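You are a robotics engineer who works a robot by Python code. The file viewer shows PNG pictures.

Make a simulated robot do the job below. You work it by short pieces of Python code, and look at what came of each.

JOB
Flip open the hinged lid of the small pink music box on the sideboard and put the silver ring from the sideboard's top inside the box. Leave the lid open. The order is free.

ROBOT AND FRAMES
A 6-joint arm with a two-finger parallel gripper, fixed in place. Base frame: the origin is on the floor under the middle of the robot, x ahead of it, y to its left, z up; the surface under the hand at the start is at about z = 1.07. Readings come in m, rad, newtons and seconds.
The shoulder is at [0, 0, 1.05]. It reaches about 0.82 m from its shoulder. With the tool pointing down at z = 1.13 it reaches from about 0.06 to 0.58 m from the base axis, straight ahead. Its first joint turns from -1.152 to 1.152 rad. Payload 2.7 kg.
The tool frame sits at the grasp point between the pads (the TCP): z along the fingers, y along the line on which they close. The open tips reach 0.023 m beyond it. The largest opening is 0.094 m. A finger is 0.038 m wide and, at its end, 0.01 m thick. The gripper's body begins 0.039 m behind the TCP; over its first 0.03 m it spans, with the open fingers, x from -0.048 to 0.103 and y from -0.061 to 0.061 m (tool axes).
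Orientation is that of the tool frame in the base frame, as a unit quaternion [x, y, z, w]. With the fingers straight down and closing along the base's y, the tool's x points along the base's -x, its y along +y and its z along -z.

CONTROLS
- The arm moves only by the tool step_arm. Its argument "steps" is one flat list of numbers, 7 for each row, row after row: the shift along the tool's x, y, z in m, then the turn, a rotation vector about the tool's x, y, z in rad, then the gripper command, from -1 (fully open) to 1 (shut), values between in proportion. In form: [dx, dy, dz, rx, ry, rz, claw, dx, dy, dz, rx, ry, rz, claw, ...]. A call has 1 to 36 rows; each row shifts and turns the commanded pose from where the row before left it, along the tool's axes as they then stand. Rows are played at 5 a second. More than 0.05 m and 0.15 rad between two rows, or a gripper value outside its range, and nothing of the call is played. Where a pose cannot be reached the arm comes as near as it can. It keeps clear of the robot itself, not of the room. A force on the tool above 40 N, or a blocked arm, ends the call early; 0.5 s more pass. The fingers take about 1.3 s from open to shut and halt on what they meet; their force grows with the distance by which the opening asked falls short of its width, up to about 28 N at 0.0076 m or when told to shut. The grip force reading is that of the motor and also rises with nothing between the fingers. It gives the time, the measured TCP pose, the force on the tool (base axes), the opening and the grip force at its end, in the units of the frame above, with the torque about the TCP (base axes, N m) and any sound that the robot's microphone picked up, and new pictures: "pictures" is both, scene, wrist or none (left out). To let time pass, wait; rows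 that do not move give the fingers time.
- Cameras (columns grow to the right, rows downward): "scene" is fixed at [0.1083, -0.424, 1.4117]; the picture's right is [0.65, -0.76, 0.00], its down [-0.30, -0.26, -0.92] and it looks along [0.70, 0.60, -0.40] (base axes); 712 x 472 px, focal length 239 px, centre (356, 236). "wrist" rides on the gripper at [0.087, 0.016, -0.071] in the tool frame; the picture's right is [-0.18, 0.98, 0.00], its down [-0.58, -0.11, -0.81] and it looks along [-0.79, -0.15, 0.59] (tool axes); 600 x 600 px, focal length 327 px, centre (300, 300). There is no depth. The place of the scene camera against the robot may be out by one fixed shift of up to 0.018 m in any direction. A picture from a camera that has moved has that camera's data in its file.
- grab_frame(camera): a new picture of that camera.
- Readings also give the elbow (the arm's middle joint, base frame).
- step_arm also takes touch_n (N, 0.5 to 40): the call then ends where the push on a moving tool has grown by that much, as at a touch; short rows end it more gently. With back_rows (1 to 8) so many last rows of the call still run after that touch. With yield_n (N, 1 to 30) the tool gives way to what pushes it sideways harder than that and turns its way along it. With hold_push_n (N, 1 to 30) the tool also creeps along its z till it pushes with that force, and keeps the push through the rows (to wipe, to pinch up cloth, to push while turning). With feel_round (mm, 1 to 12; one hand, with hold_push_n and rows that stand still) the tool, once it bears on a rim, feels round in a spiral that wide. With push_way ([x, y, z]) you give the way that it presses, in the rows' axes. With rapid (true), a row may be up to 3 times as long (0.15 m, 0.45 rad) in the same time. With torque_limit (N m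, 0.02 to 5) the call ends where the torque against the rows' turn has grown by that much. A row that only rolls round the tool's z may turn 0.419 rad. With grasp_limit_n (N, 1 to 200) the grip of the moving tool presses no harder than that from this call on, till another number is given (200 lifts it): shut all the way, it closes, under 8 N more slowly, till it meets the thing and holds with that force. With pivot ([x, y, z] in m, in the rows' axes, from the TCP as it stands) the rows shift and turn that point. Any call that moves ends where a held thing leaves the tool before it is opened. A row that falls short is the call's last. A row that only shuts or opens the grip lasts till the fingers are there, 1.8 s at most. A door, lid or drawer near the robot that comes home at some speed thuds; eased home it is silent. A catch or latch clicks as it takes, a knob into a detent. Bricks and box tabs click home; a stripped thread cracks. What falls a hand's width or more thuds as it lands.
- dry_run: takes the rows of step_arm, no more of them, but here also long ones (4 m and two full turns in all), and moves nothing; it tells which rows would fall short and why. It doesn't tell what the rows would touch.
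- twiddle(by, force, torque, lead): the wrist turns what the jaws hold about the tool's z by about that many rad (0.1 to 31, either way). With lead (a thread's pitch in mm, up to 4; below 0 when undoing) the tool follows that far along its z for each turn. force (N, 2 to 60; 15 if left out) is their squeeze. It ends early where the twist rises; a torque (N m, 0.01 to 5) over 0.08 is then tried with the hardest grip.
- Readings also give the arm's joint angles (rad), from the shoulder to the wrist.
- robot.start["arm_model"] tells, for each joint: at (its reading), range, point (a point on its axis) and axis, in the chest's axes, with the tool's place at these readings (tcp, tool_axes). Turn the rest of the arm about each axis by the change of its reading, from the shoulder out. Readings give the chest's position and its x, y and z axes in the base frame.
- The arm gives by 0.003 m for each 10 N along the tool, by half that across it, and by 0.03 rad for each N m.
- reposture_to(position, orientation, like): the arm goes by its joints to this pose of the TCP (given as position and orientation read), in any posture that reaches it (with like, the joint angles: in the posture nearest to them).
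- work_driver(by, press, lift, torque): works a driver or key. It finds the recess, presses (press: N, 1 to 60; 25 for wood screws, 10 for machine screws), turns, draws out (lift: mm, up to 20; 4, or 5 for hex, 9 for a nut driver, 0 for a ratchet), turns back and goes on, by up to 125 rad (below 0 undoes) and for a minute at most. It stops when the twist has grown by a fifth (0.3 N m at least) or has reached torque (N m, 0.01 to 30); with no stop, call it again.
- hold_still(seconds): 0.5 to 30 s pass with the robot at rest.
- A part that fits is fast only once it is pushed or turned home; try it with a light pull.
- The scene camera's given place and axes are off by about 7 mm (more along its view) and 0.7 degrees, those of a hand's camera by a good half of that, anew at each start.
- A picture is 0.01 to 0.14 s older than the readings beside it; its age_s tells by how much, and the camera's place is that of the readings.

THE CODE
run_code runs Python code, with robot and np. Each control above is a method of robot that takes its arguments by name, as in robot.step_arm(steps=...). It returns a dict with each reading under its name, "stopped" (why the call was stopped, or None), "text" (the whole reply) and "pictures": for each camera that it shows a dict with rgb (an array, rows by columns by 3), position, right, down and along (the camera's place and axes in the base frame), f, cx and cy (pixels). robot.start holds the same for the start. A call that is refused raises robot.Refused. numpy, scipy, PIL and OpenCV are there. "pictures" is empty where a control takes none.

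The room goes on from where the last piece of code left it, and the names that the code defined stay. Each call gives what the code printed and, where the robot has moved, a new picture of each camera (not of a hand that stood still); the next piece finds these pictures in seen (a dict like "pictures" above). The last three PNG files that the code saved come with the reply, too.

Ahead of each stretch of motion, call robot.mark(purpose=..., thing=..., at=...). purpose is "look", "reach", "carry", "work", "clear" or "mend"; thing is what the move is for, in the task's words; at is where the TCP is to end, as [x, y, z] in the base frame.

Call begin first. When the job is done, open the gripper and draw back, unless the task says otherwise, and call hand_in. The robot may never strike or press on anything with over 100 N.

Request:
begin()

```text
The code runs in /workdir/runs/start0.
time: 0.0
position: [0.1824, -0.2297, 1.3585]
orientation: [0.0, 1.0, 0.0, 0.0]
contact_force: [0.2, -0.2, 0.4]
ft_torque: [0.0, -0.06, -0.01]
gripper_width: 0.0938
gripper_force: 0.1
joint angles: [0.733, -0.052, 0.0, 1.187, 0.0, 2.007, -0.733]
elbow: [0.0093, -0.0043, 1.3702]
chest position: [0.0002, -0.0004, 1.0496]
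chest axes: [[1.0, 0.0, 0.0], [0.0, 1.0, 0.0], [0.0, 0.0, 1.0]]
at 0 s; pictures: scene, wrist
```

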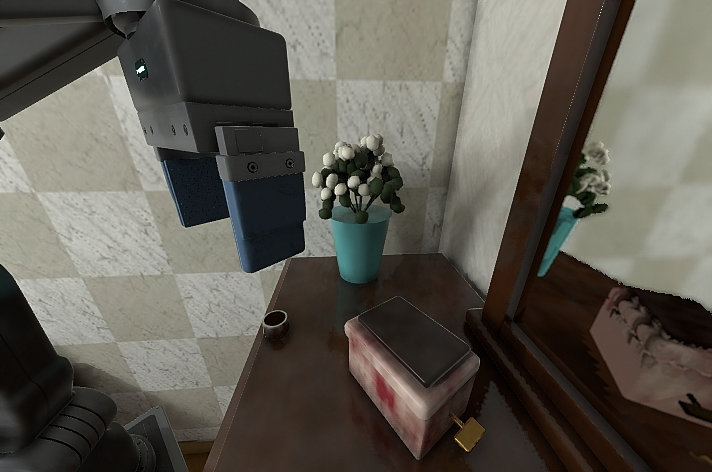

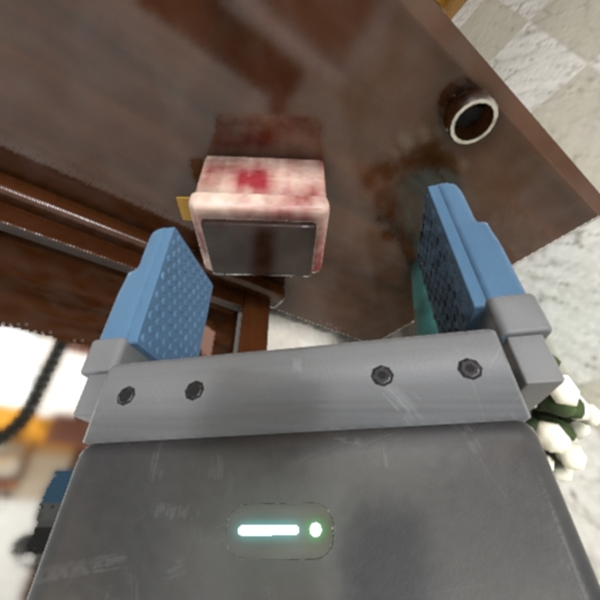

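```python
import numpy as np, cv2
from PIL import Image
s=robot.start
print(s.keys())
for k,v in s.items():
    if k not in('pictures',): print(k,v)
for c,p in s['pictures'].items():
    print(c,{k:v for k,v in p.items() if k!='rgb'})
def crop(p,box,sc,name):
    im=Image.fromarray(p['rgb'] if isinstance(p,dict) else p).crop(box); im=im.resize((int(im.width*sc),int(im.height*sc)),Image.BICUBIC); im.save(name)
S0=s['pictures']['scene'];W0=s['pictures']['wrist']
crop(S0,(320,270,520,472),5,'a.png')
crop(W0,(160,130,360,310),5,'b.png')
crop(S0,(240,290,320,360),10,'c.png')
```

```text
dict_keys(['stopped', 'text', 'time', 'position', 'orientation', 'contact_force', 'ft_torque', 'gripper_width', 'gripper_force', 'joint angles', 'elbow', 'chest position', 'chest axes', 'pictures', 'arm_model'])
stopped None
text time: 0.0
position: [0.1824, -0.2297, 1.3585]
orientation: [0.0, 1.0, 0.0, 0.0]
contact_force: [0.2, -0.2, 0.4]
ft_torque: [0.0, -0.06, -0.01]
gripper_width: 0.0938
gripper_force: 0.1
joint angles: [0.733, -0.052, 0.0, 1.187, 0.0, 2.007, -0.733]
elbow: [0.0093, -0.0043, 1.3702]
chest position: [0.0002, -0.0004, 1.0496]
chest axes: [[1.0, 0.0, 0.0], [0.0, 1.0, 0.0], [0.0, 0.0, 1.0]]
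time 0.0
position [0.1824, -0.2297, 1.3585]
orientation [0.0, 1.0, 0.0, 0.0]
contact_force [0.2, -0.2, 0.4]
ft_torque [0.0, -0.06, -0.01]
gripper_width 0.0938
gripper_force 0.1
joint angles [0.733, -0.052, 0.0, 1.187, 0.0, 2.007, -0.733]
elbow [0.0093, -0.0043, 1.3702]
chest position [0.0002, -0.0004, 1.0496]
chest axes [[1.0, 0.0, 0.0], [0.0, 1.0, 0.0], [0.0, 0.0, 1.0]]
arm_model {'at': [0.73339, -0.05323, 0.0, 1.18752, -0.00035, 2.00713, -0.73374], 'range': [[-1.11701, 1.11701], [-1.46608, 2.05949], [0.0, 0.0], [0.03491, 2.56563], [-2.86234, 2.86234], [-2.00713, 2.00713], [-3.00197, 3.00197]], 'point': [[0.0, 0.0, -0.117], [0.0, 0.0, 0.0], [-0.0038, 0.0034, 0.0959], [0.0083, -0.0075, 0.321], [0.0684, -0.0616, 0.3899], [0.1823, -0.2297, 0.4819], [0.1823, -0.2297, 0.4169]], 'axis': [[0.0, 0.0, -1.0], [0.6693, 0.743, 0.0], [0.0, 0.0, 0.0], [0.6693, 0.743, 0.0], [0.6733, -0.6066, 0.4228], [0.6695, 0.7428, -0.0004], [-0.0001, -0.0004, -1.0]], 'slides': [False, False, False, False, False, False, False], 'tcp': [0.1823, -0.2298, 0.3099], 'tool_axes': [[-1.0, -0.0002, 0.0001], [-0.0002, 1.0, -0.0004], [-0.0001, -0.0004, -1.0]]}
scene {'position': array([ 0.1083, -0.424 ,  1.4117]), 'right': array([ 0.6523, -0.7579,  0.    ]), 'down': array([-0.3018, -0.2597, -0.9173]), 'along': array([ 0.6953,  0.5984, -0.3982]), 'f': 238.6, 'cx': 356.0, 'cy': 236.0, 'age_s': 0.095}
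wrist {'position': array([ 0.0955, -0.213 ,  1.43  ]), 'right': array([ 1.844e-01,  9.828e-01, -2.000e-04]), 'down': array([ 0.5813, -0.109 ,  0.8064]), 'along': array([ 0.7925, -0.1488, -0.5915]), 'f': 326.8, 'cx': 300.0, 'cy': 300.0, 'age_s': 0.091}
at 0 s; pictures: a.png, b.png, c.png
```

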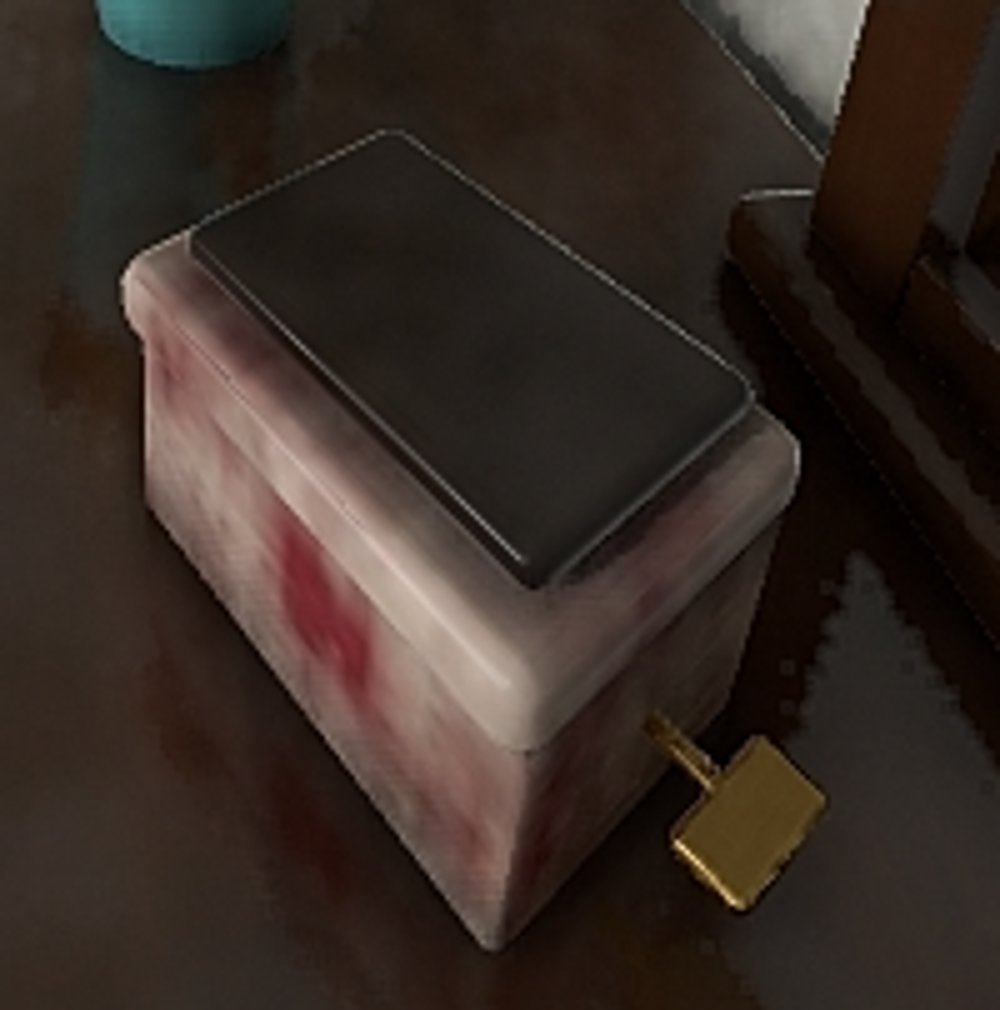

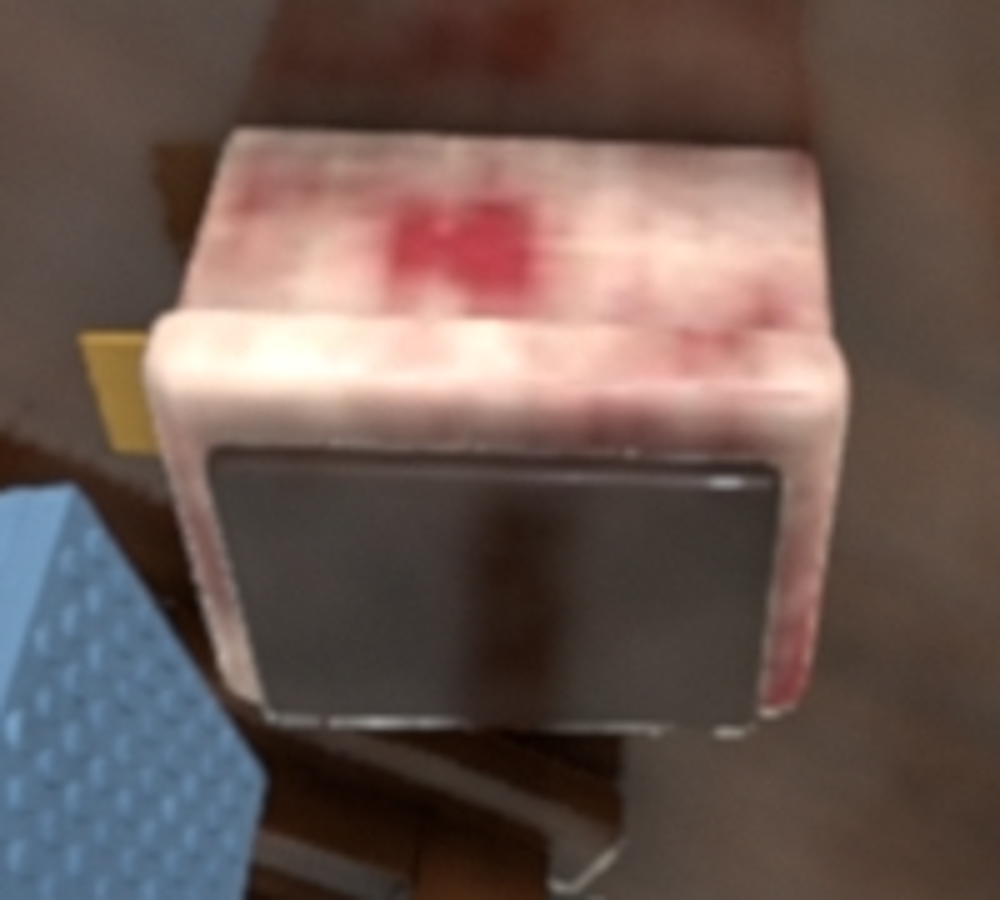

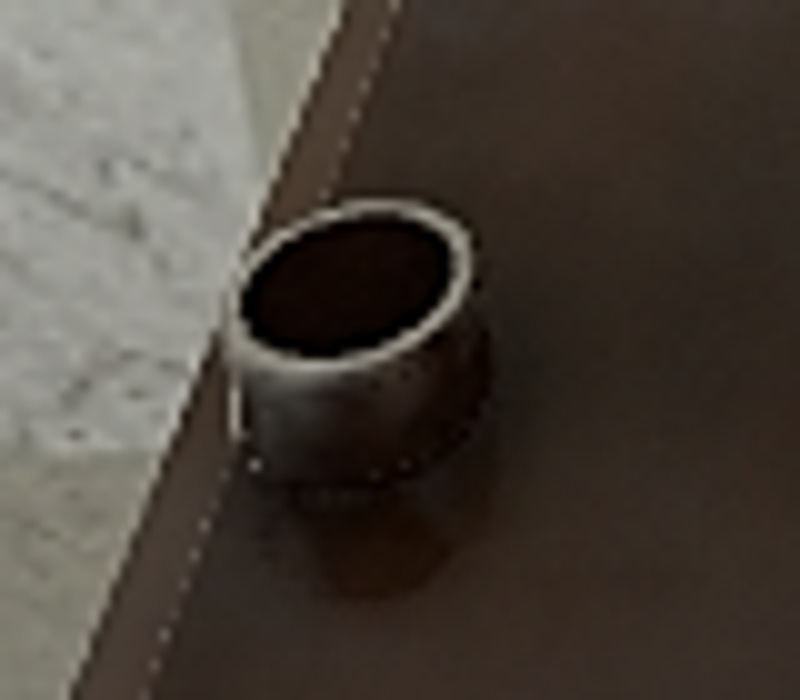

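```python
np.set_printoptions(precision=4,suppress=True)
def ray(p,u,v):
    d=p['along']+p['right']*(u-p['cx'])/p['f']+p['down']*(v-p['cy'])/p['f']
    return np.array(p['position']),d/np.linalg.norm(d)
def tri(*obs):
    A=np.zeros((3,3));b=np.zeros(3);rs=[]
    for p,u,v in obs:
        o,d=ray(p,u,v);M=np.eye(3)-np.outer(d,d);A+=M;b+=M@o;rs.append((o,M))
    x=np.linalg.solve(A,b);return x,[round(float(np.linalg.norm(M@(x-o))),4) for o,M in rs]
def onz(p,u,v,z):
    o,d=ray(p,u,v);return o+d*(z-o[2])/d[2]
def proj(p,X):
    d=np.array(X)-p['position'];z=d@p['along'];return np.stack([p['cx']+p['f']*(d@p['right'])/z,p['cy']+p['f']*(d@p['down'])/z],-1)
a=lambda u,v:(S0,320+u/5,270+v/5); b=lambda u,v:(W0,160+u/5,130+v/5)
pairs={'botFL':(a(148,507),b(812,150)),'botFR':(a(492,950),b(232,128)),'plFL':(a(190,238),b(780,482)),'plFR':(a(533,570),b(210,465)),'plBR':(a(755,392),b(268,720)),'plBL':(a(390,128),b(752,735)),'ring':((S0,275,318.5),(W0,474,120)),'tablecorner':((S0,287,258),(W0,603,212))}
for k,v in pairs.items(): print(k,*tri(*v))
crop(W0,(420,60,520,160),9,'a.png')
crop(S0,(356,0,712,472),2.2,'b.png')
crop(W0,(0,100,330,400),3,'c.png')
```

```text
botFL [ 0.3237 -0.228   1.0335] [0.0061, 0.0061]
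botFR [ 0.2939 -0.3752  1.0261] [0.0066, 0.0066]
plFL [ 0.3296 -0.24    1.1541] [0.0039, 0.0039]
plFR [ 0.3083 -0.3642  1.1445] [0.0051, 0.0051]
plBR [ 0.3968 -0.3875  1.1412] [0.0041, 0.0041]
plBL [ 0.4126 -0.2592  1.1553] [0.0026, 0.0026]
ring [ 0.2835 -0.0674  1.0807] [0.0038, 0.0038]
tablecorner [0.4461 0.1328 1.0749] [0.0026, 0.0026]
at 0 s; pictures: a.png, b.png, c.png
```

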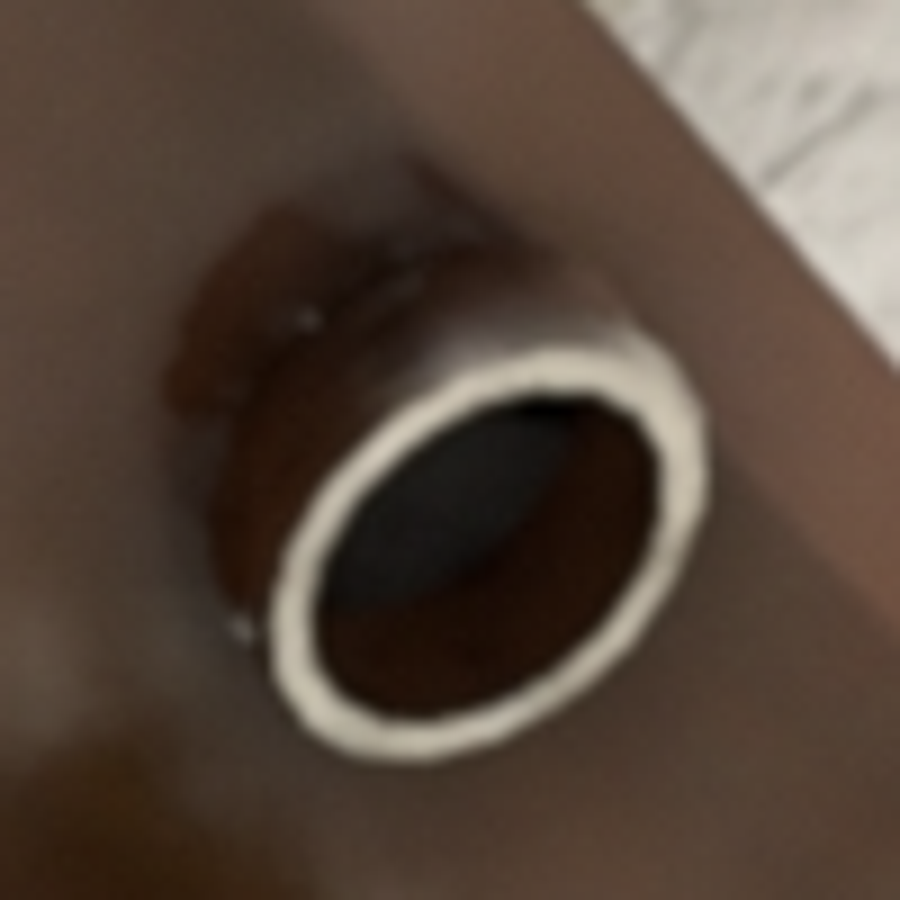

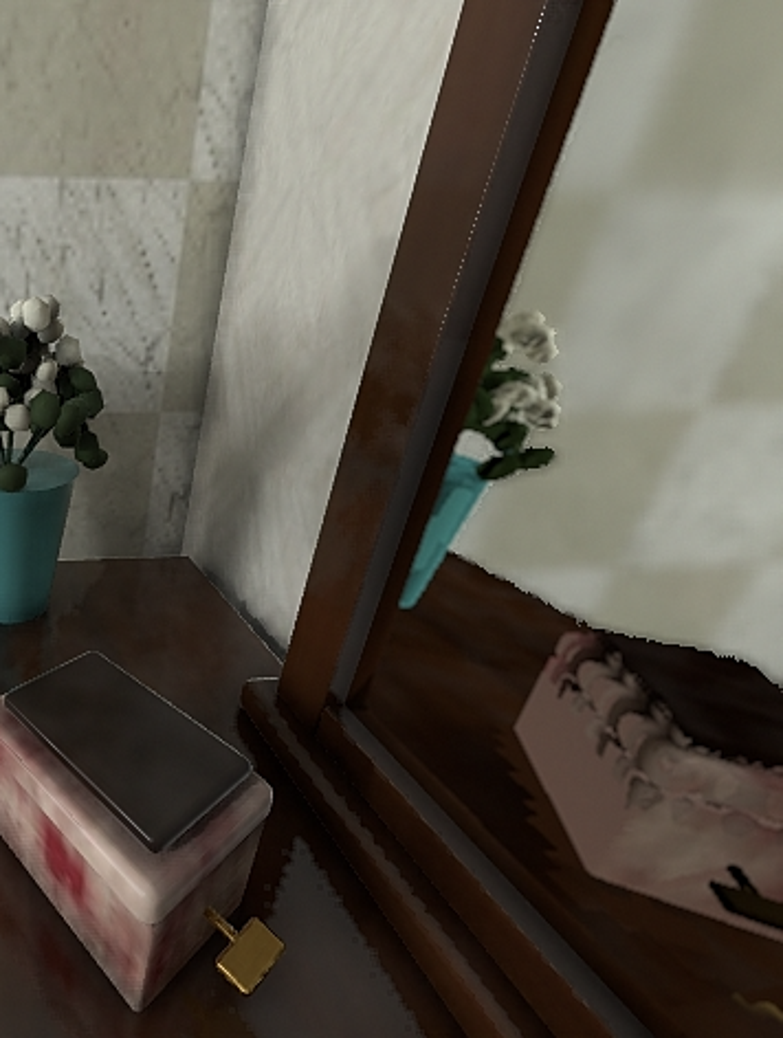

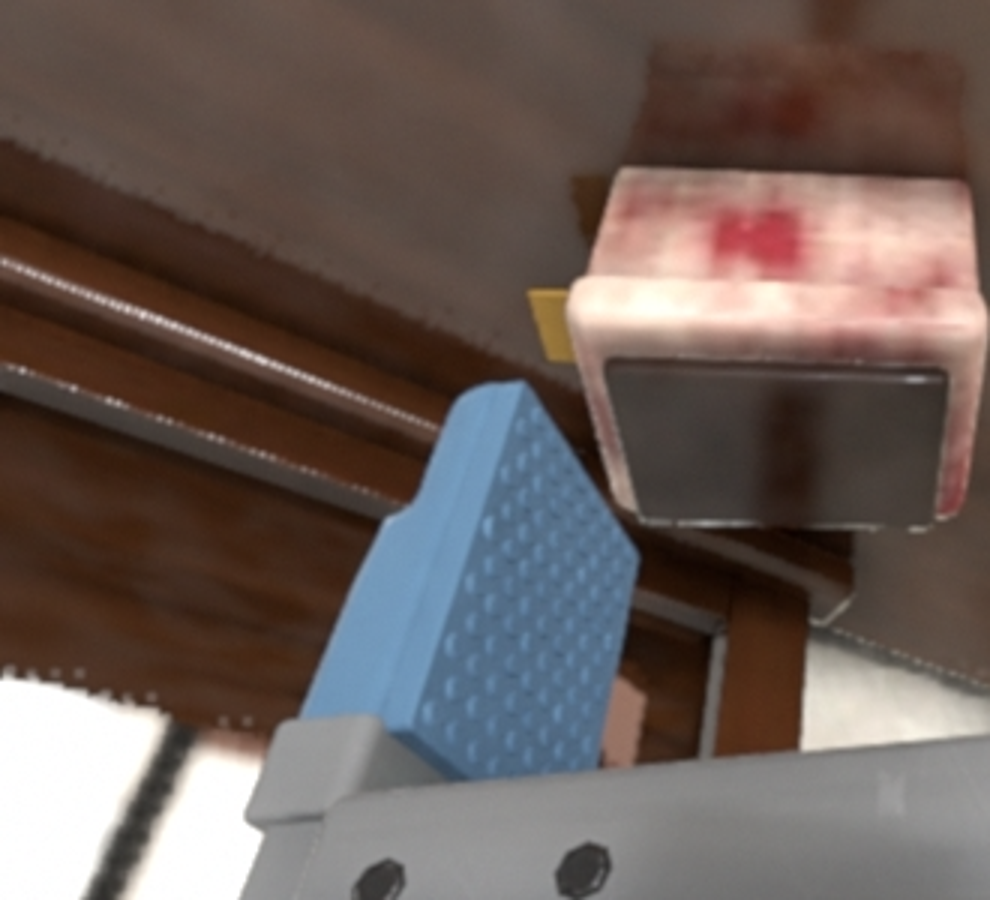

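```python
from scipy.spatial.transform import Rotation as Rot
def avg(cam,n=6):
    ps=[]
    for i in range(n):
        r=robot.grab_frame(camera=cam); ps.append(r['pictures'][cam])
    p=dict(ps[-1]); p['rgb']=np.mean([q['rgb'].astype(float) for q in ps],0).round().astype(np.uint8); return p
S0a=avg('scene',4);W0a=avg('wrist',4)
def view(p,box,sc,name,pts=None,lines=None,gamma=1.0,grid=0):
    rgb=(255*(p['rgb']/255.)**gamma).astype(np.uint8)
    im=Image.fromarray(rgb).crop(box); im=np.array(im.resize((int(im.width*sc),int(im.height*sc)),Image.BICUBIC))
    f=lambda uv:(int(round((uv[0]-box[0])*sc)),int(round((uv[1]-box[1])*sc)))
    if grid:
        for u in range((box[0]//grid+1)*grid,box[2],grid):
            cv2.line(im,f((u,box[1])),(f((u,0))[0],10),(255,255,0),1);cv2.putText(im,str(u),(f((u,0))[0]+2,20),0,0.4,(255,255,0))
        for v in range((box[1]//grid+1)*grid,box[3],grid):
            cv2.line(im,f((box[0],v)),(10,f((0,v))[1]),(255,255,0),1);cv2.putText(im,str(v),(12,f((0,v))[1]+4),0,0.4,(255,255,0))
    for X in (pts if pts is not None else []): cv2.circle(im,f(proj(p,X)),3,(0,255,0),1)
    for L in (lines or []):
        for A,B in zip(L[:-1],L[1:]): cv2.line(im,f(proj(p,A)),f(proj(p,B)),(0,255,0),1,cv2.LINE_AA)
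    Image.fromarray(im).save(name)
P0=np.array(s['position']);R0=Rot.from_quat(s['orientation']).as_matrix()
def fingerlines(P,R,w):
    L=[]
    for sg in(1,-1):
        L.append([P+R@np.array(v) for v in[(-.019,sg*w/2,.023),(.019,sg*w/2,.023),(.019,sg*(w/2+.01),.023),(-.019,sg*(w/2+.01),.023),(-.019,sg*w/2,.023),(-.019,sg*w/2,-.02),(.019,sg*w/2,-.02),(.019,sg*w/2,.023)]])
    return L
view(S0a,(130,100,330,290),5,'a.png',lines=fingerlines(P0,R0,.0938),gamma=.7,grid=20)
view(W0a,(60,150,580,420),2.4,'b.png',lines=fingerlines(P0,R0,.0938),grid=40)
view(S0a,(330,280,500,472),6,'c.png',gamma=.6,grid=10)
```

```text
at 0 s; pictures: a.png, b.png, c.png
```

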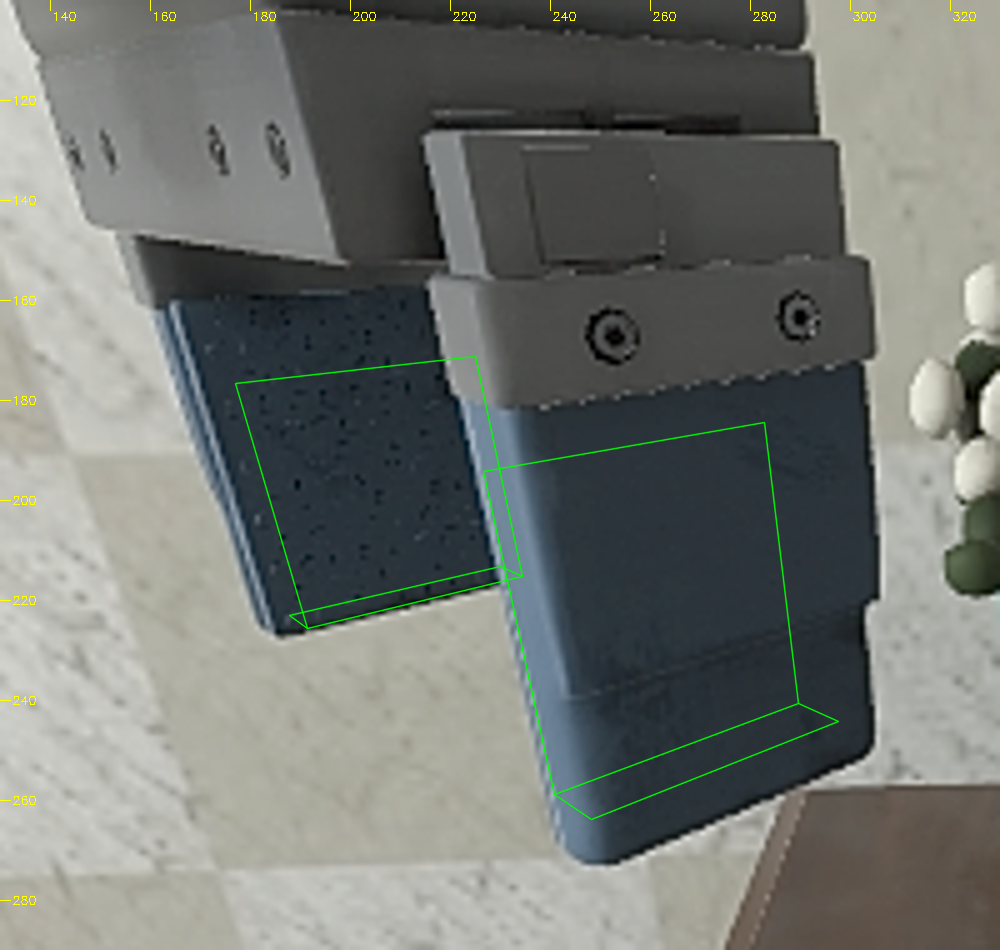

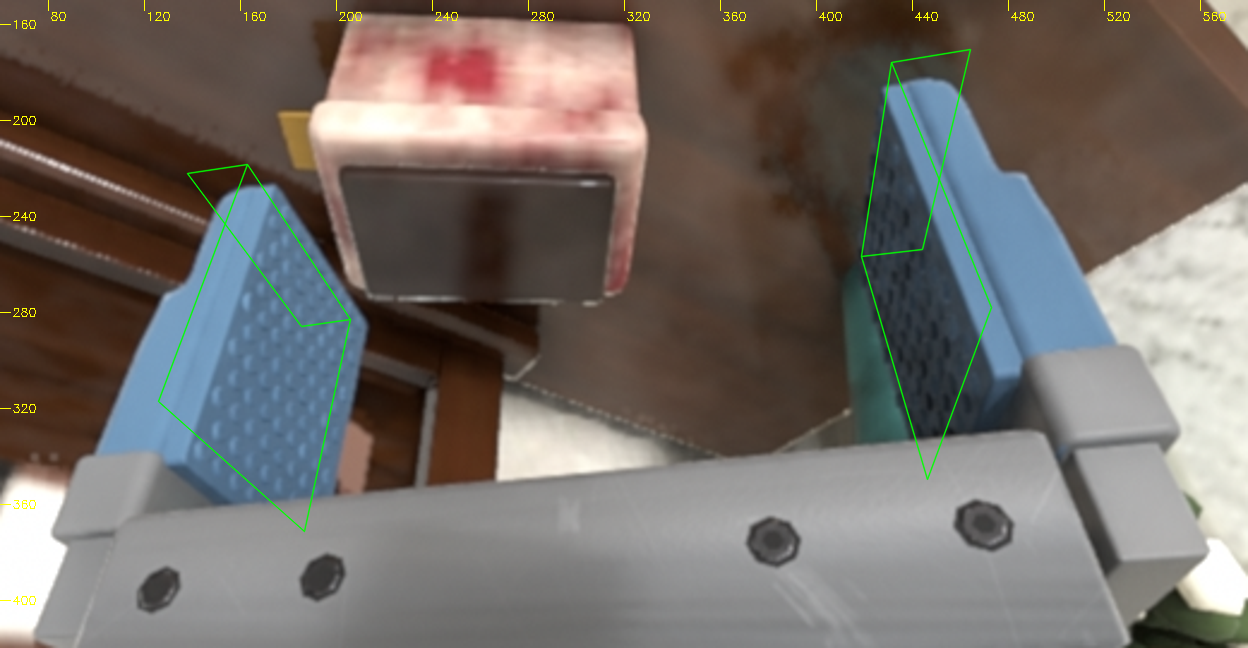

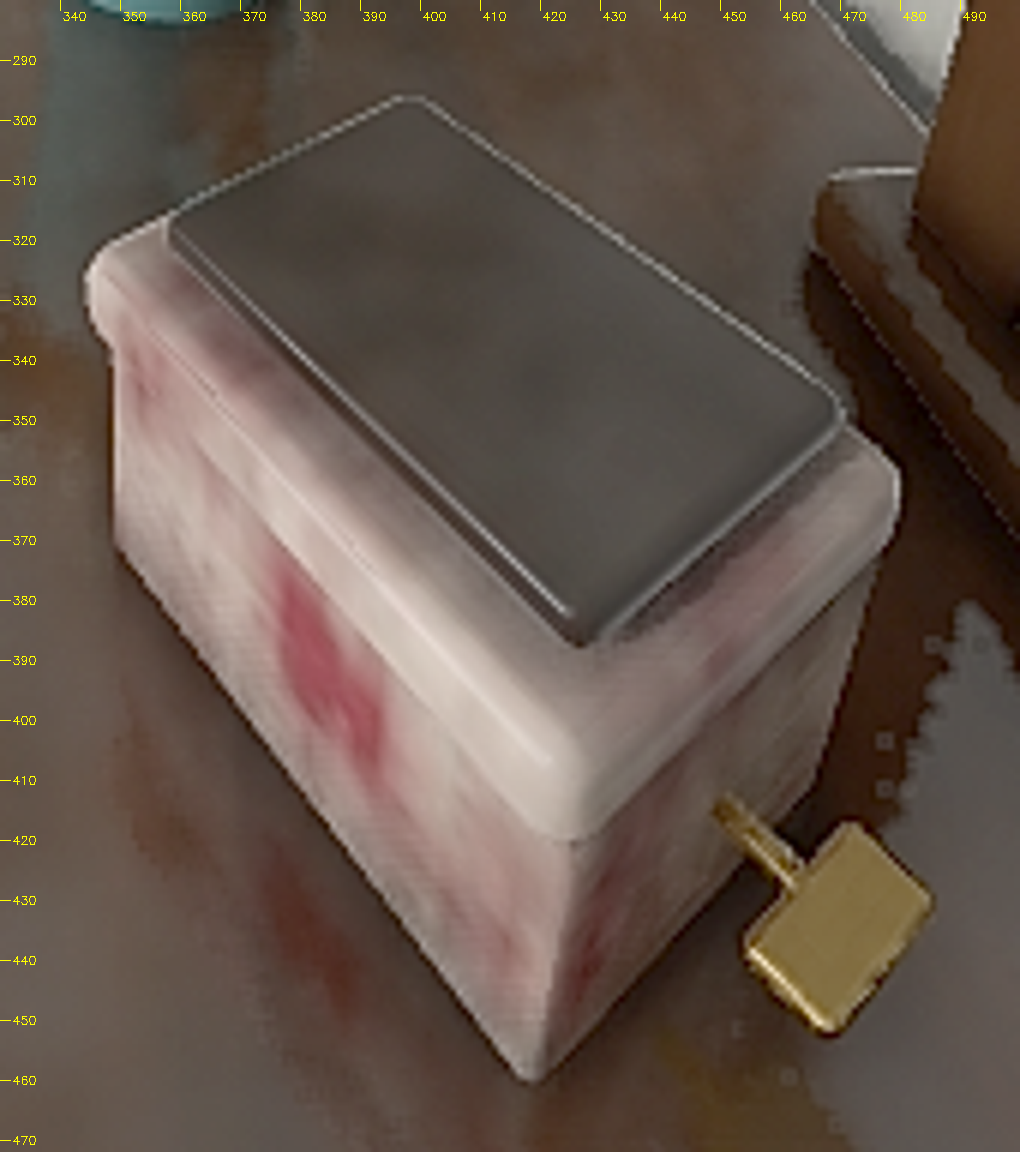

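```python
from scipy.optimize import least_squares
def camS(p,e):
    q=dict(p);Rr=Rot.from_rotvec(e[3:6]).as_matrix();q['position']=p['position']+e[:3]
    for k in('right','down','along'):q[k]=Rr@p[k]
    return q
def camW(p,R,e):
    return camS(p,np.r_[R@e[:3],R@e[3:6]])
w=.0938
sa=lambda u,v:np.array([130+u/5,100+v/5]); wb=lambda u,v:np.array([60+u/2.4,150+v/2.4]); sc_=lambda u,v:np.array([330+u/6,280+v/6]); wc=lambda u,v:np.array([160+u/5,130+v/5])
names=['bx','by','yaw','W','D','z0','pW','pD','pz','pu','sx','sz','s1','s2','rx','ry','rz','fw','ft','tx','ty']
x0=np.r_[np.zeros(12),.29,-.29,-.2,.135,.09,1.07,.12,.08,1.165,.005,.03,-.045,.025,.045,.275,-.07,1.095,.019,.023,.446,.13]
def B(d,u,v,z):
    c,s_=np.cos(d['yaw']),np.sin(d['yaw']);return np.array([d['bx']+c*u-s_*v,d['by']+s_*u+c*v,z])
def res(x):
    d=dict(zip(names,x[12:]));S=camS(S0,x[:6]);Wc=camW(W0,R0,x[6:12]);r=[]
    T=lambda *v:P0+R0@np.array(v); fw=d['fw'];ft=d['ft']
    for X,uv,sg in[(T(fw,w/2,ft),sa(278,637),1),(T(fw,-w/2-.01,ft),sa(600,872),2),(T(-fw,-w/2-.01,ft),sa(877,753),2),(T(fw,-w/2,ft),sa(558,842),1.5)]: r+=list((proj(S,X)-uv)/sg)
    for X,uv,sg in[(T(fw,-w/2,ft),wb(275,185),2),(T(-fw,-w/2,ft),wb(367,323),2),(T(fw,w/2,ft),wb(886,88),2),(T(-fw,w/2,ft),wb(862,258),2)]: r+=list((proj(Wc,X)-uv)/sg)
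    for y,a_,b_ in[(d['s2'],sa(72,155),wb(984,524)),(d['s1'],sa(107,152),wb(773,541)),(-d['s1'],sa(216,151),wb(322,577)),(-d['s2'],sa(277,150),wb(158,589))]:
        X=T(d['sx'],y,d['sz']);r+=list((proj(S,X)-a_)/.6)+list((proj(Wc,X)-b_)/.6)
    W_,D,z0=d['W'],d['D'],d['z0']
    for X,a_,b_ in[(B(d,0,W_/2,z0),sc_(115,548),wc(815,148)),(B(d,0,-W_/2,z0),sc_(530,1088),wc(230,126)),(B(d,D,-W_/2,z0),sc_(815,785),None),
        (B(d,d['pu'],d['pW']/2,d['pz']),sc_(162,220),wc(782,480)),(B(d,d['pu'],-d['pW']/2,d['pz']),sc_(584,635),wc(207,465)),
        (B(d,d['pu']+d['pD'],-d['pW']/2,d['pz']),sc_(855,405),wc(268,722)),(B(d,d['pu']+d['pD'],d['pW']/2,d['pz']),sc_(410,90),wc(755,737)),
        (np.array([d['rx'],d['ry'],d['rz']]),np.array([275,318.5]),np.array([420+490/9,60+555/9]))]:
        r+=list((proj(S,X)-a_)/.8)
        if b_ is not None:r+=list((proj(Wc,X)-b_)/.8)
    X=np.array([d['tx'],d['ty'],z0]);r+=list((proj(S,X)-[287.5,258])/2)+list((proj(Wc,X)-[603,212])/4)
    r+=list(x[:3]/.01)+list(x[3:6]/.01)+list(x[6:9]/.003)+list(x[9:12]/.006)+[(z0-1.07)/.005,(fw-.019)/.001,(ft-.023)/.001]
    return np.array(r)
o=least_squares(res,x0);x1=o.x;d1=dict(zip(names,x1[12:]))
sd=np.sqrt(np.diag(np.linalg.inv(o.jac.T@o.jac)))
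print(x1[:12],sd[:12]);print({k:(round(v,4),round(e,4)) for (k,v),e in zip(d1.items(),sd[12:])});print(o.fun.round(1))
```

```text
[ 0.0109  0.0258 -0.0077 -0.0021 -0.0028 -0.0008  0.0049 -0.0003 -0.0024
 -0.0032  0.0015  0.0065] [0.0012 0.0014 0.0013 0.0033 0.0051 0.0035 0.0009 0.0004 0.0012 0.002
 0.0046 0.0034]
{'bx': (np.float64(0.2887), np.float64(0.0023)), 'by': (np.float64(-0.2925), np.float64(0.001)), 'yaw': (np.float64(-0.2357), np.float64(0.0049)), 'W': (np.float64(0.1359), np.float64(0.0016)), 'D': (np.float64(0.0918), np.float64(0.0018)), 'z0': (np.float64(1.0703), np.float64(0.0034)), 'pW': (np.float64(0.1157), np.float64(0.0013)), 'pD': (np.float64(0.0783), np.float64(0.0012)), 'pz': (np.float64(1.1788), np.float64(0.0023)), 'pu': (np.float64(0.0076), np.float64(0.0013)), 'sx': (np.float64(0.0256), np.float64(0.0007)), 'sz': (np.float64(-0.0463), np.float64(0.0011)), 's1': (np.float64(0.021), np.float64(0.0002)), 's2': (np.float64(0.0383), np.float64(0.0004)), 'rx': (np.float64(0.2774), np.float64(0.0027)), 'ry': (np.float64(-0.0721), np.float64(0.0026)), 'rz': (np.float64(1.0981), np.float64(0.0044)), 'fw': (np.float64(0.018), np.float64(0.0004)), 'ft': (np.float64(0.0232), np.float64(0.0009)), 'tx': (np.float64(0.4525), np.float64(0.0069)), 'ty': (np.float64(0.1417), np.float64(0.0072))}
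[-0.4 -0.   0.3  0.1 -0.   0.3 -0.  -0.1 -0.1  0.  -0.4  0.3 -0.3 -0.3
 -0.4  0.4  0.5 -0.7  0.1  0.2  0.2  0.2  0.  -0.1 -0.   0.1 -0.  -0.4
 -0.4  0.3  0.   0.2 -0.1 -0.8 -0.2  0.3  0.2  1.2  0.9  0.1 -0.6 -0.5
  0.5  0.3  0.5  0.3  0.3 -0.5 -1.5 -0.7 -0.8 -0.9 -0.1 -0.1  1.2  0.6
  0.3 -0.6 -0.3  0.5  0.1  0.3  0.7  0.3  0.4 -0.3  1.1  2.6 -0.8 -0.2
 -0.3 -0.1  1.6 -0.1 -0.8 -0.5  0.3  1.1  0.1 -1.   0.2]
at 0 s; pictures: none, as the robot has not moved
```

```python
eS=x1[:6].copy();eW=x1[6:12].copy()
S=camS(S0a,eS);Wc=camW(W0a,R0,eW);d=d1
def boxlines(d,u0,u1,v0,v1,z0,z1):
    c=[(u0,v0),(u1,v0),(u1,v1),(u0,v1),(u0,v0)]
    return [[B(d,u,v,z) for u,v in c] for z in(z0,z1)]+[[B(d,u,v,z0),B(d,u,v,z1)] for u,v in c[:4]]
L=boxlines(d,0,d['D'],-d['W']/2,d['W']/2,d['z0'],1.156)+boxlines(d,-.009,d['D']+.001,-d['W']/2-.001,d['W']/2+.001,1.156,1.175)
view(S,(330,280,500,472),6,'a.png',gamma=.6,lines=L)
view(Wc,(170,140,340,290),6,'b.png',lines=L)
def toB(d,X):
    c,s_=np.cos(d['yaw']),np.sin(d['yaw']);q=np.array(X)-[d['bx'],d['by'],0];return np.array([c*q[0]+s_*q[1],-s_*q[0]+c*q[1],q[2]])
# mirror base, table edge, vase
for n,uv in dict(mb1=(465,322),mb2=(500,371),te1=(287,258),te2=(204,471),vase=(359,284),back=(442,253)).items():
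    X=onz(S,*uv,1.07);print(n,X,toB(d,X))
for n,uv in dict(post1=(482,318),post2=(499,336),f2=(600,471)).items():
    X=onz(S,*uv,1.095);print(n,X,toB(d,X))
for uv in[(272,620),(420,762),(710,480),(550,347),(350,460),(630,650)]:
    X=onz(Wc,420+uv[0]/9,60+uv[1]/9,d['rz']);print(X,np.hypot(X[0]-d['rx'],X[1]-d['ry']))
view(S,(570,260,712,440),6,'c.png',gamma=.6)
```

```text
mb1 [ 0.5267 -0.3264  1.07  ] [0.2393 0.0226 1.07  ]
mb2 [ 0.4554 -0.4014  1.07  ] [ 0.1875 -0.0669  1.07  ]
te1 [0.4516 0.1495 1.07  ] [0.0552 0.4679 1.07  ]
te2 [ 0.1158 -0.1874  1.07  ] [-0.1927  0.0618  1.07  ]
vase [ 0.4892 -0.0913  1.07  ] [0.148  0.2425 1.07  ]
back [ 0.7779 -0.1775  1.07  ] [0.4488 0.226  1.07  ]
post1 [ 0.5269 -0.3519  1.095 ] [ 0.2454 -0.0021  1.095 ]
post2 [ 0.5003 -0.3852  1.095 ] [ 0.2273 -0.0407  1.095 ]
f2 [ 0.3736 -0.502   1.095 ] [ 0.1314 -0.1839  1.095 ]
[ 0.2799 -0.0947  1.0981] 0.02267680486292647
[ 0.3004 -0.0749  1.0981] 0.023175086570920614
[ 0.2733 -0.0507  1.0981] 0.021804377286731264
[ 0.2559 -0.071   1.0981] 0.021539638575364478
[ 0.2636 -0.0894  1.0981] 0.022032827064778084
[ 0.2912 -0.0543  1.0981] 0.022554842340269138
at 0 s; pictures: a.png, b.png, c.png
```

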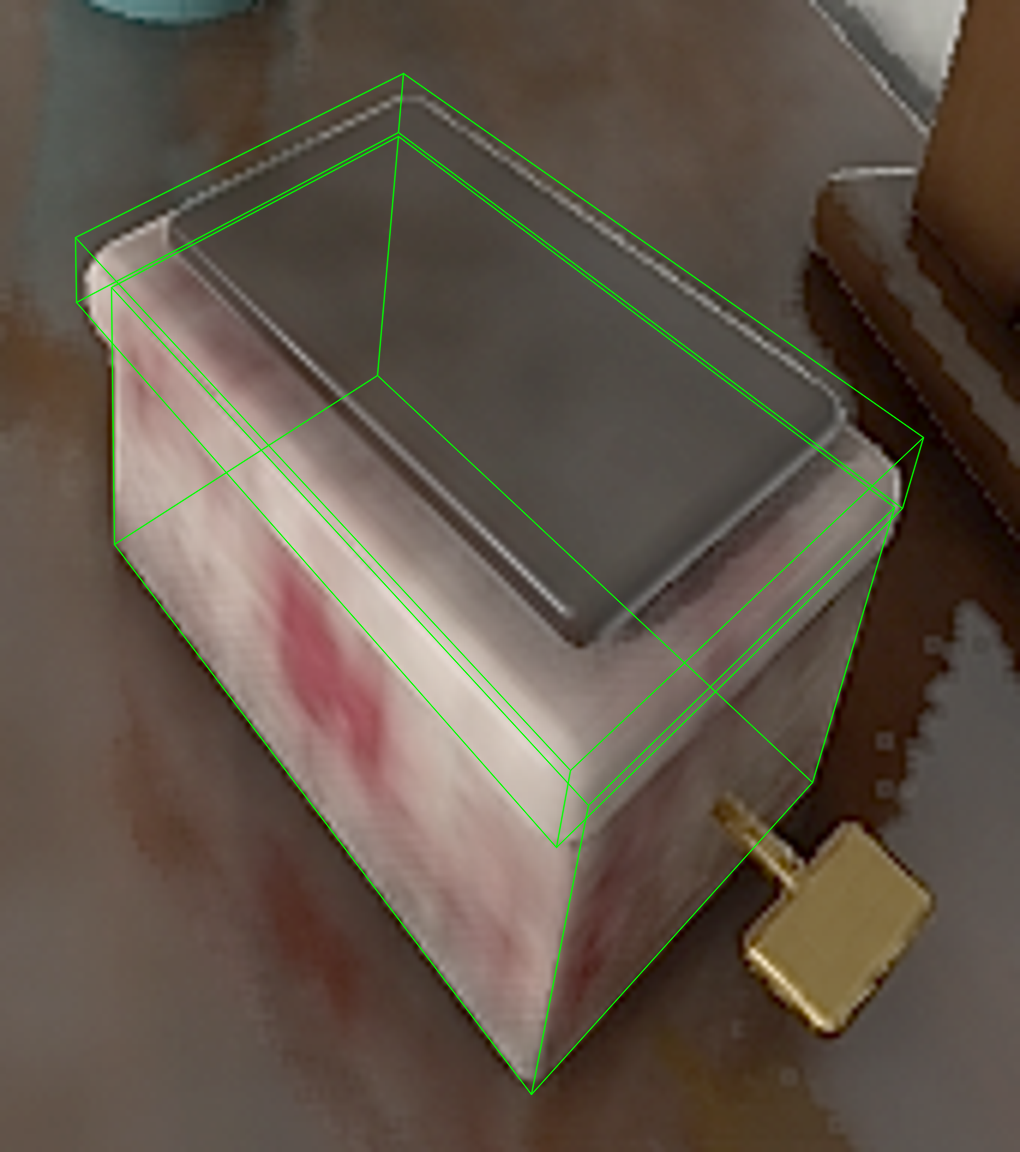

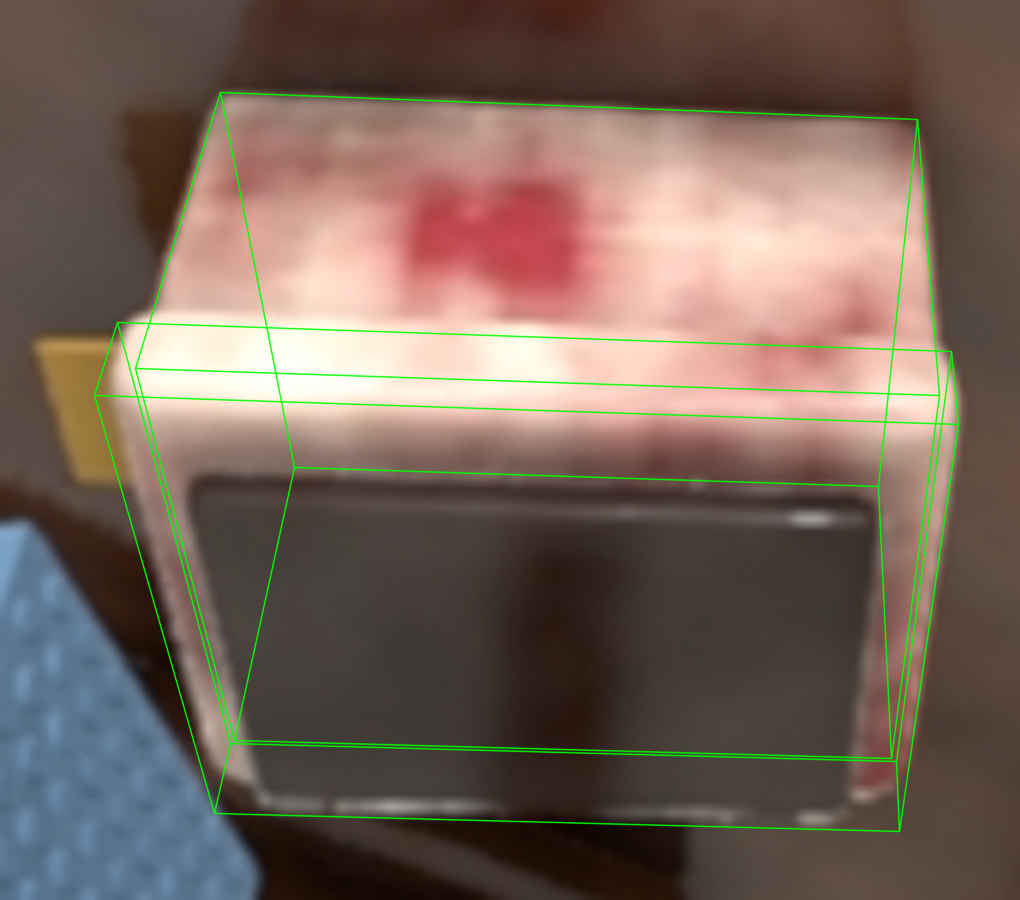

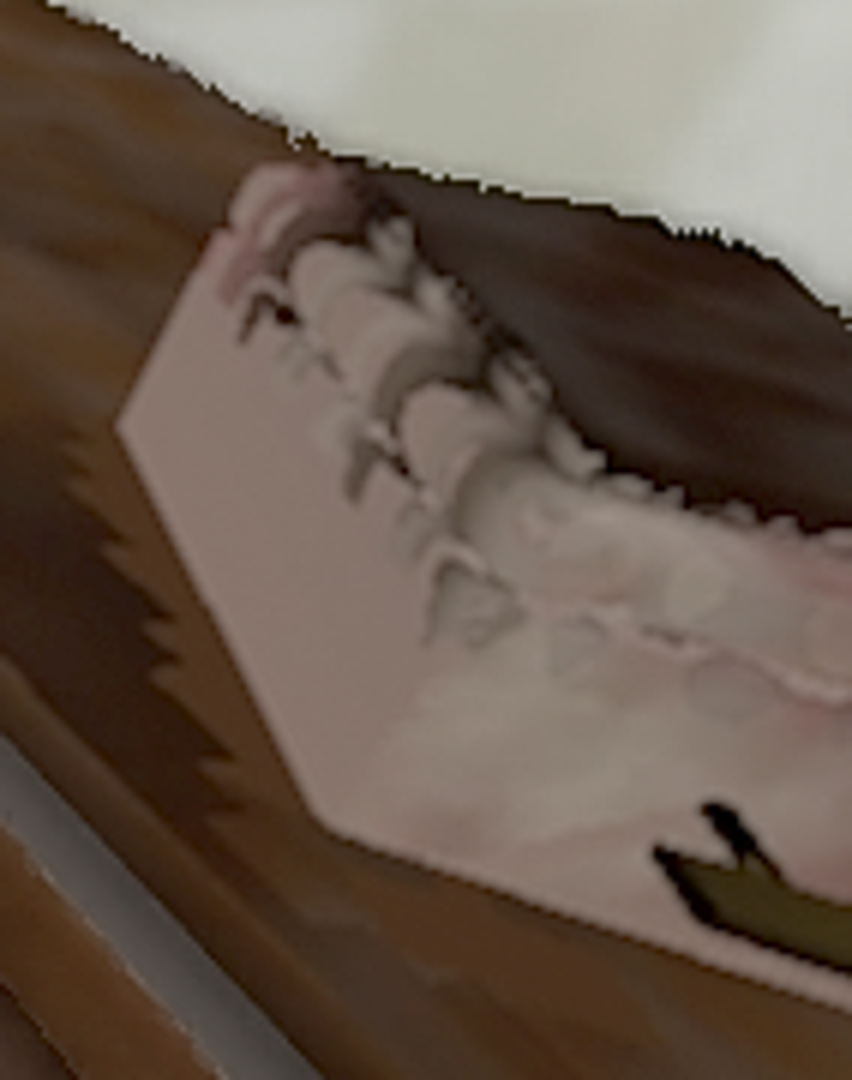

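```python
from scipy.spatial.transform import Slerp
def Rtool(yaw,tilt):
    f=np.array([np.cos(yaw),np.sin(yaw),0]);Z=np.array([0,0,1.])
    z=np.sin(tilt)*f-np.cos(tilt)*Z;x=-np.cos(tilt)*f-np.sin(tilt)*Z
    return np.c_[x,np.cross(z,x),z]
def rows(P,R,poses):
    out=[]
    for Q,Rq,g in poses:
        out+=list(R.T@(Q-P))+list(Rot.from_matrix(R.T@Rq).as_rotvec())+[g];P,R=Q,Rq
    return [float(v) for v in out]
def pose(r): return np.array(r['position']),Rot.from_quat(r['orientation']).as_matrix()
def slerp(Ra,Rb,t): return Ra@Rot.from_rotvec(t*Rot.from_matrix(Ra.T@Rb).as_rotvec()).as_matrix()
ss=lambda t:(lambda t:t*t*(3-2*t))(np.clip(t,0,1))
def bez(pts,t):
    pts=[np.array(p,float) for p in pts]
    while len(pts)>1: pts=[(1-t)*a+t*b for a,b in zip(pts[:-1],pts[1:])]
    return pts[0]
def chk(st):
    A=np.array(st).reshape(-1,7);print('rows',len(A),'max shift',np.linalg.norm(A[:,:3],axis=1).max().round(4),'max turn',np.linalg.norm(A[:,3:6],axis=1).max().round(3))
TIP=np.array([-.018,0,.023])
Rl=Rtool(d['yaw'],np.radians(50))
V0=0.01
tcp=lambda u,z,R=Rl:B(d,u,V0,z)-R@TIP
pre=tcp(-.03,1.146)
path=[(bez([P0,P0*.6+pre*.4,pre+[-.015,.004,.03],pre],ss(t)),slerp(R0,Rl,ss(t)),1.) for t in np.linspace(0,1,13)[1:]]
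st=rows(P0,R0,path);chk(st)
arc=[(tcp(-.002,1.144),Rl,1.)]+[(tcp(.092-.092*np.cos(a),1.153+.092*np.sin(a)),Rl,1.) for a in np.radians(np.arange(0,111,10))]
print(pre);print(robot.dry_run(steps=rows(P0,R0,path+arc))['text'])
am=s['arm_model']
def fk(q,all=False):
    T=np.eye(4);pts=[]
    for i in range(7):
        ax=np.array(am['axis'][i]);pt=np.array(am['point'][i]);pts.append((T@np.r_[pt,1])[:3]+[0,0,1.0496])
        if np.linalg.norm(ax)<.5: continue
        Rr=Rot.from_rotvec(ax/np.linalg.norm(ax)*(q[i]-am['at'][i])).as_matrix();M=np.eye(4);M[:3,:3]=Rr;M[:3,3]=pt-Rr@pt;T=T@M
    P=(T@np.r_[am['tcp'],1])[:3]+[0,0,1.0496];R=T[:3,:3]@np.array(am['tool_axes']).T
    return (P,R,pts) if all else (P,R)
def ik(P,R,q0):
    def f(q):
        p,r=fk(q);return np.r_[p-P,.2*Rot.from_matrix(r.T@R).as_rotvec(),q[2]]
    return least_squares(f,q0).x
q=np.array(am['at'])
for P,R,g in path+arc:
    q=ik(P,R,q);print(P,q.round(2),fk(q,True)[2][5])
```

```text
rows 12 max shift 0.0309 max turn 0.112
[ 0.2335 -0.269   1.147 ]
every row is in reach
[ 0.1836 -0.2306  1.3535] [ 0.74 -0.07 -0.    1.22  0.01  1.97 -0.73] [ 0.1806 -0.2302  1.5255]
[ 0.1869 -0.2332  1.3395] [ 0.75 -0.09 -0.    1.29  0.04  1.89 -0.72] [ 0.1758 -0.2318  1.5112]
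[ 0.1917 -0.2373  1.3182] [ 0.78 -0.13 -0.    1.4   0.08  1.76 -0.72] [ 0.1684 -0.2341  1.4886]
[ 0.1974 -0.2424  1.2916] [ 0.81 -0.17 -0.    1.53  0.14  1.61 -0.73] [ 0.1592 -0.2367  1.4592]
[ 0.2037 -0.248   1.262 ] [ 0.84 -0.21  0.    1.66  0.21  1.43 -0.76] [ 0.1488 -0.2392  1.4248]
[ 0.21   -0.2537  1.2323] [ 0.88 -0.23  0.    1.78  0.29  1.26 -0.81] [ 0.1383 -0.2411  1.3881]
[ 0.2161 -0.2589  1.205 ] [ 0.92 -0.24  0.    1.89  0.4   1.1  -0.89] [ 0.1285 -0.2421  1.3521]
[ 0.2216 -0.2631  1.1824] [ 0.95 -0.24 -0.    1.97  0.52  0.97 -0.99] [ 0.1201 -0.2422  1.3197]
[ 0.2264 -0.266   1.1657] [ 0.99 -0.24  0.    2.04  0.65  0.88 -1.1 ] [ 0.1135 -0.2413  1.293 ]
[ 0.2302 -0.2678  1.1547] [ 1.01 -0.23 -0.    2.08  0.78  0.82 -1.2 ] [ 0.109  -0.2399  1.2735]
[ 0.2326 -0.2687  1.1488] [ 1.03 -0.22 -0.    2.1   0.86  0.79 -1.28] [ 0.1063 -0.2387  1.2616]
[ 0.2335 -0.269   1.147 ] [ 1.04 -0.22  0.    2.11  0.9   0.78 -1.31] [ 0.1054 -0.2382  1.2575]
[ 0.2607 -0.2755  1.145 ] [ 0.96 -0.16  0.    2.06  0.88  0.72 -1.26] [ 0.1326 -0.2447  1.2555]
[ 0.2627 -0.276   1.154 ] [ 0.95 -0.16  0.    2.04  0.86  0.73 -1.22] [ 0.1346 -0.2452  1.2645]
[ 0.2641 -0.2763  1.17  ] [ 0.95 -0.18 -0.    2.01  0.81  0.76 -1.16] [ 0.1359 -0.2455  1.2805]
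[ 0.2681 -0.2773  1.1855] [ 0.93 -0.18 -0.    1.97  0.77  0.78 -1.1 ] [ 0.14   -0.2465  1.296 ]
[ 0.2747 -0.2788  1.2   ] [ 0.91 -0.18 -0.    1.92  0.73  0.8  -1.04] [ 0.1466 -0.248   1.3105]
[ 0.2836 -0.281   1.2131] [ 0.89 -0.16  0.    1.87  0.7   0.81 -0.98] [ 0.1555 -0.2502  1.3237]
[ 0.2946 -0.2836  1.2245] [ 0.86 -0.14 -0.    1.82  0.66  0.82 -0.93] [ 0.1665 -0.2528  1.335 ]
[ 0.3074 -0.2867  1.2337] [ 0.83 -0.12 -0.    1.77  0.63  0.82 -0.88] [ 0.1793 -0.2559  1.3442]
[ 0.3216 -0.2901  1.2404] [ 0.81 -0.08 -0.    1.72  0.6   0.82 -0.83] [ 0.1934 -0.2593  1.351 ]
[ 0.3366 -0.2937  1.2446] [ 0.78 -0.05  0.    1.67  0.58  0.81 -0.79] [ 0.2085 -0.2629  1.3551]
[ 0.3522 -0.2974  1.246 ] [ 0.75 -0.01  0.    1.63  0.56  0.8  -0.76] [ 0.224  -0.2667  1.3565]
[ 0.3677 -0.3012  1.2446] [ 0.73  0.03  0.    1.59  0.54  0.79 -0.73] [ 0.2396 -0.2704  1.3551]
[ 0.3827 -0.3048  1.2404] [ 0.71  0.07  0.    1.56  0.53  0.77 -0.71] [ 0.2546 -0.274   1.351 ]
at 0 s; pictures: scene, wrist
```

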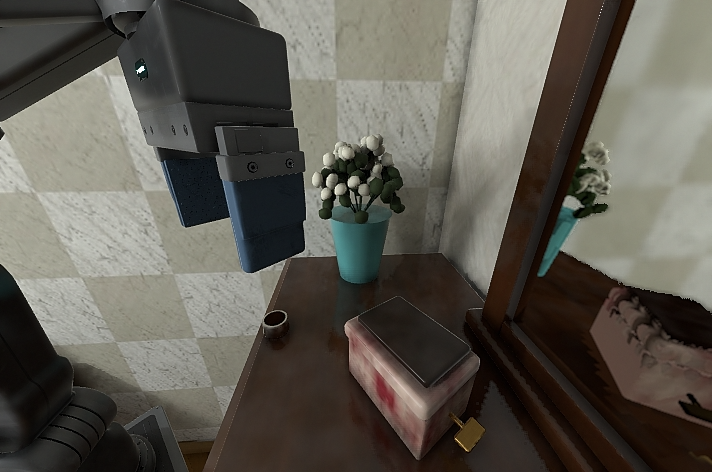

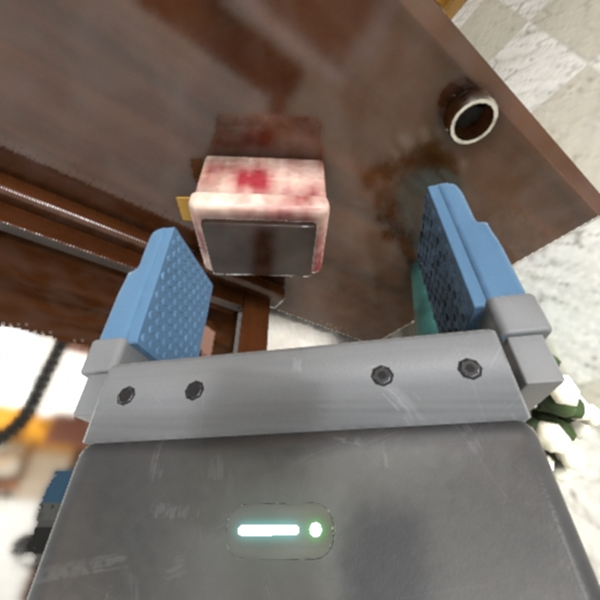

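```python
robot.mark(purpose="reach",thing="hinged lid of the pink music box",at=[float(v) for v in pre])
r1=robot.step_arm(steps=st,pictures="both");print(r1['text'])
P1,R1=pose(r1)
S1=avg('scene',3);W1=avg('wrist',3)
L=boxlines(d,0,d['D'],-d['W']/2,d['W']/2,d['z0'],1.153)+boxlines(d,-.008,d['D'],-d['W']/2,d['W']/2,1.153,1.174)
view(camW(W1,R1,eW),(80,0,520,360),2.5,'a.png',lines=L,grid=20)
view(camS(S1,eS),(240,270,500,472),4,'b.png',gamma=.6,lines=fingerlines(P1,R1,0),grid=20)
```

```text
time: 2.7
position: [0.2331, -0.2695, 1.1498]
orientation: [0.107, 0.901, -0.052, 0.418]
contact_force: [-0.1, 0.5, 0.4]
ft_torque: [0.04, 0.01, -0.03]
gripper_width: 0.0001
gripper_force: 19.3
joint angles: [1.037, -0.22, 0.0, 2.11, 0.887, 0.782, -1.304]
elbow: [-0.0203, 0.0367, 1.3674]
joints allow a turn about the tool's z of: [4.189, -1.571]
chest position: [0.0002, -0.0004, 1.0496]
chest axes: [[1.0, 0.0, 0.0], [0.0, 1.0, 0.0], [0.0, 0.0, 1.0]]
at 3 s; pictures: scene, wrist, a.png, b.png
```

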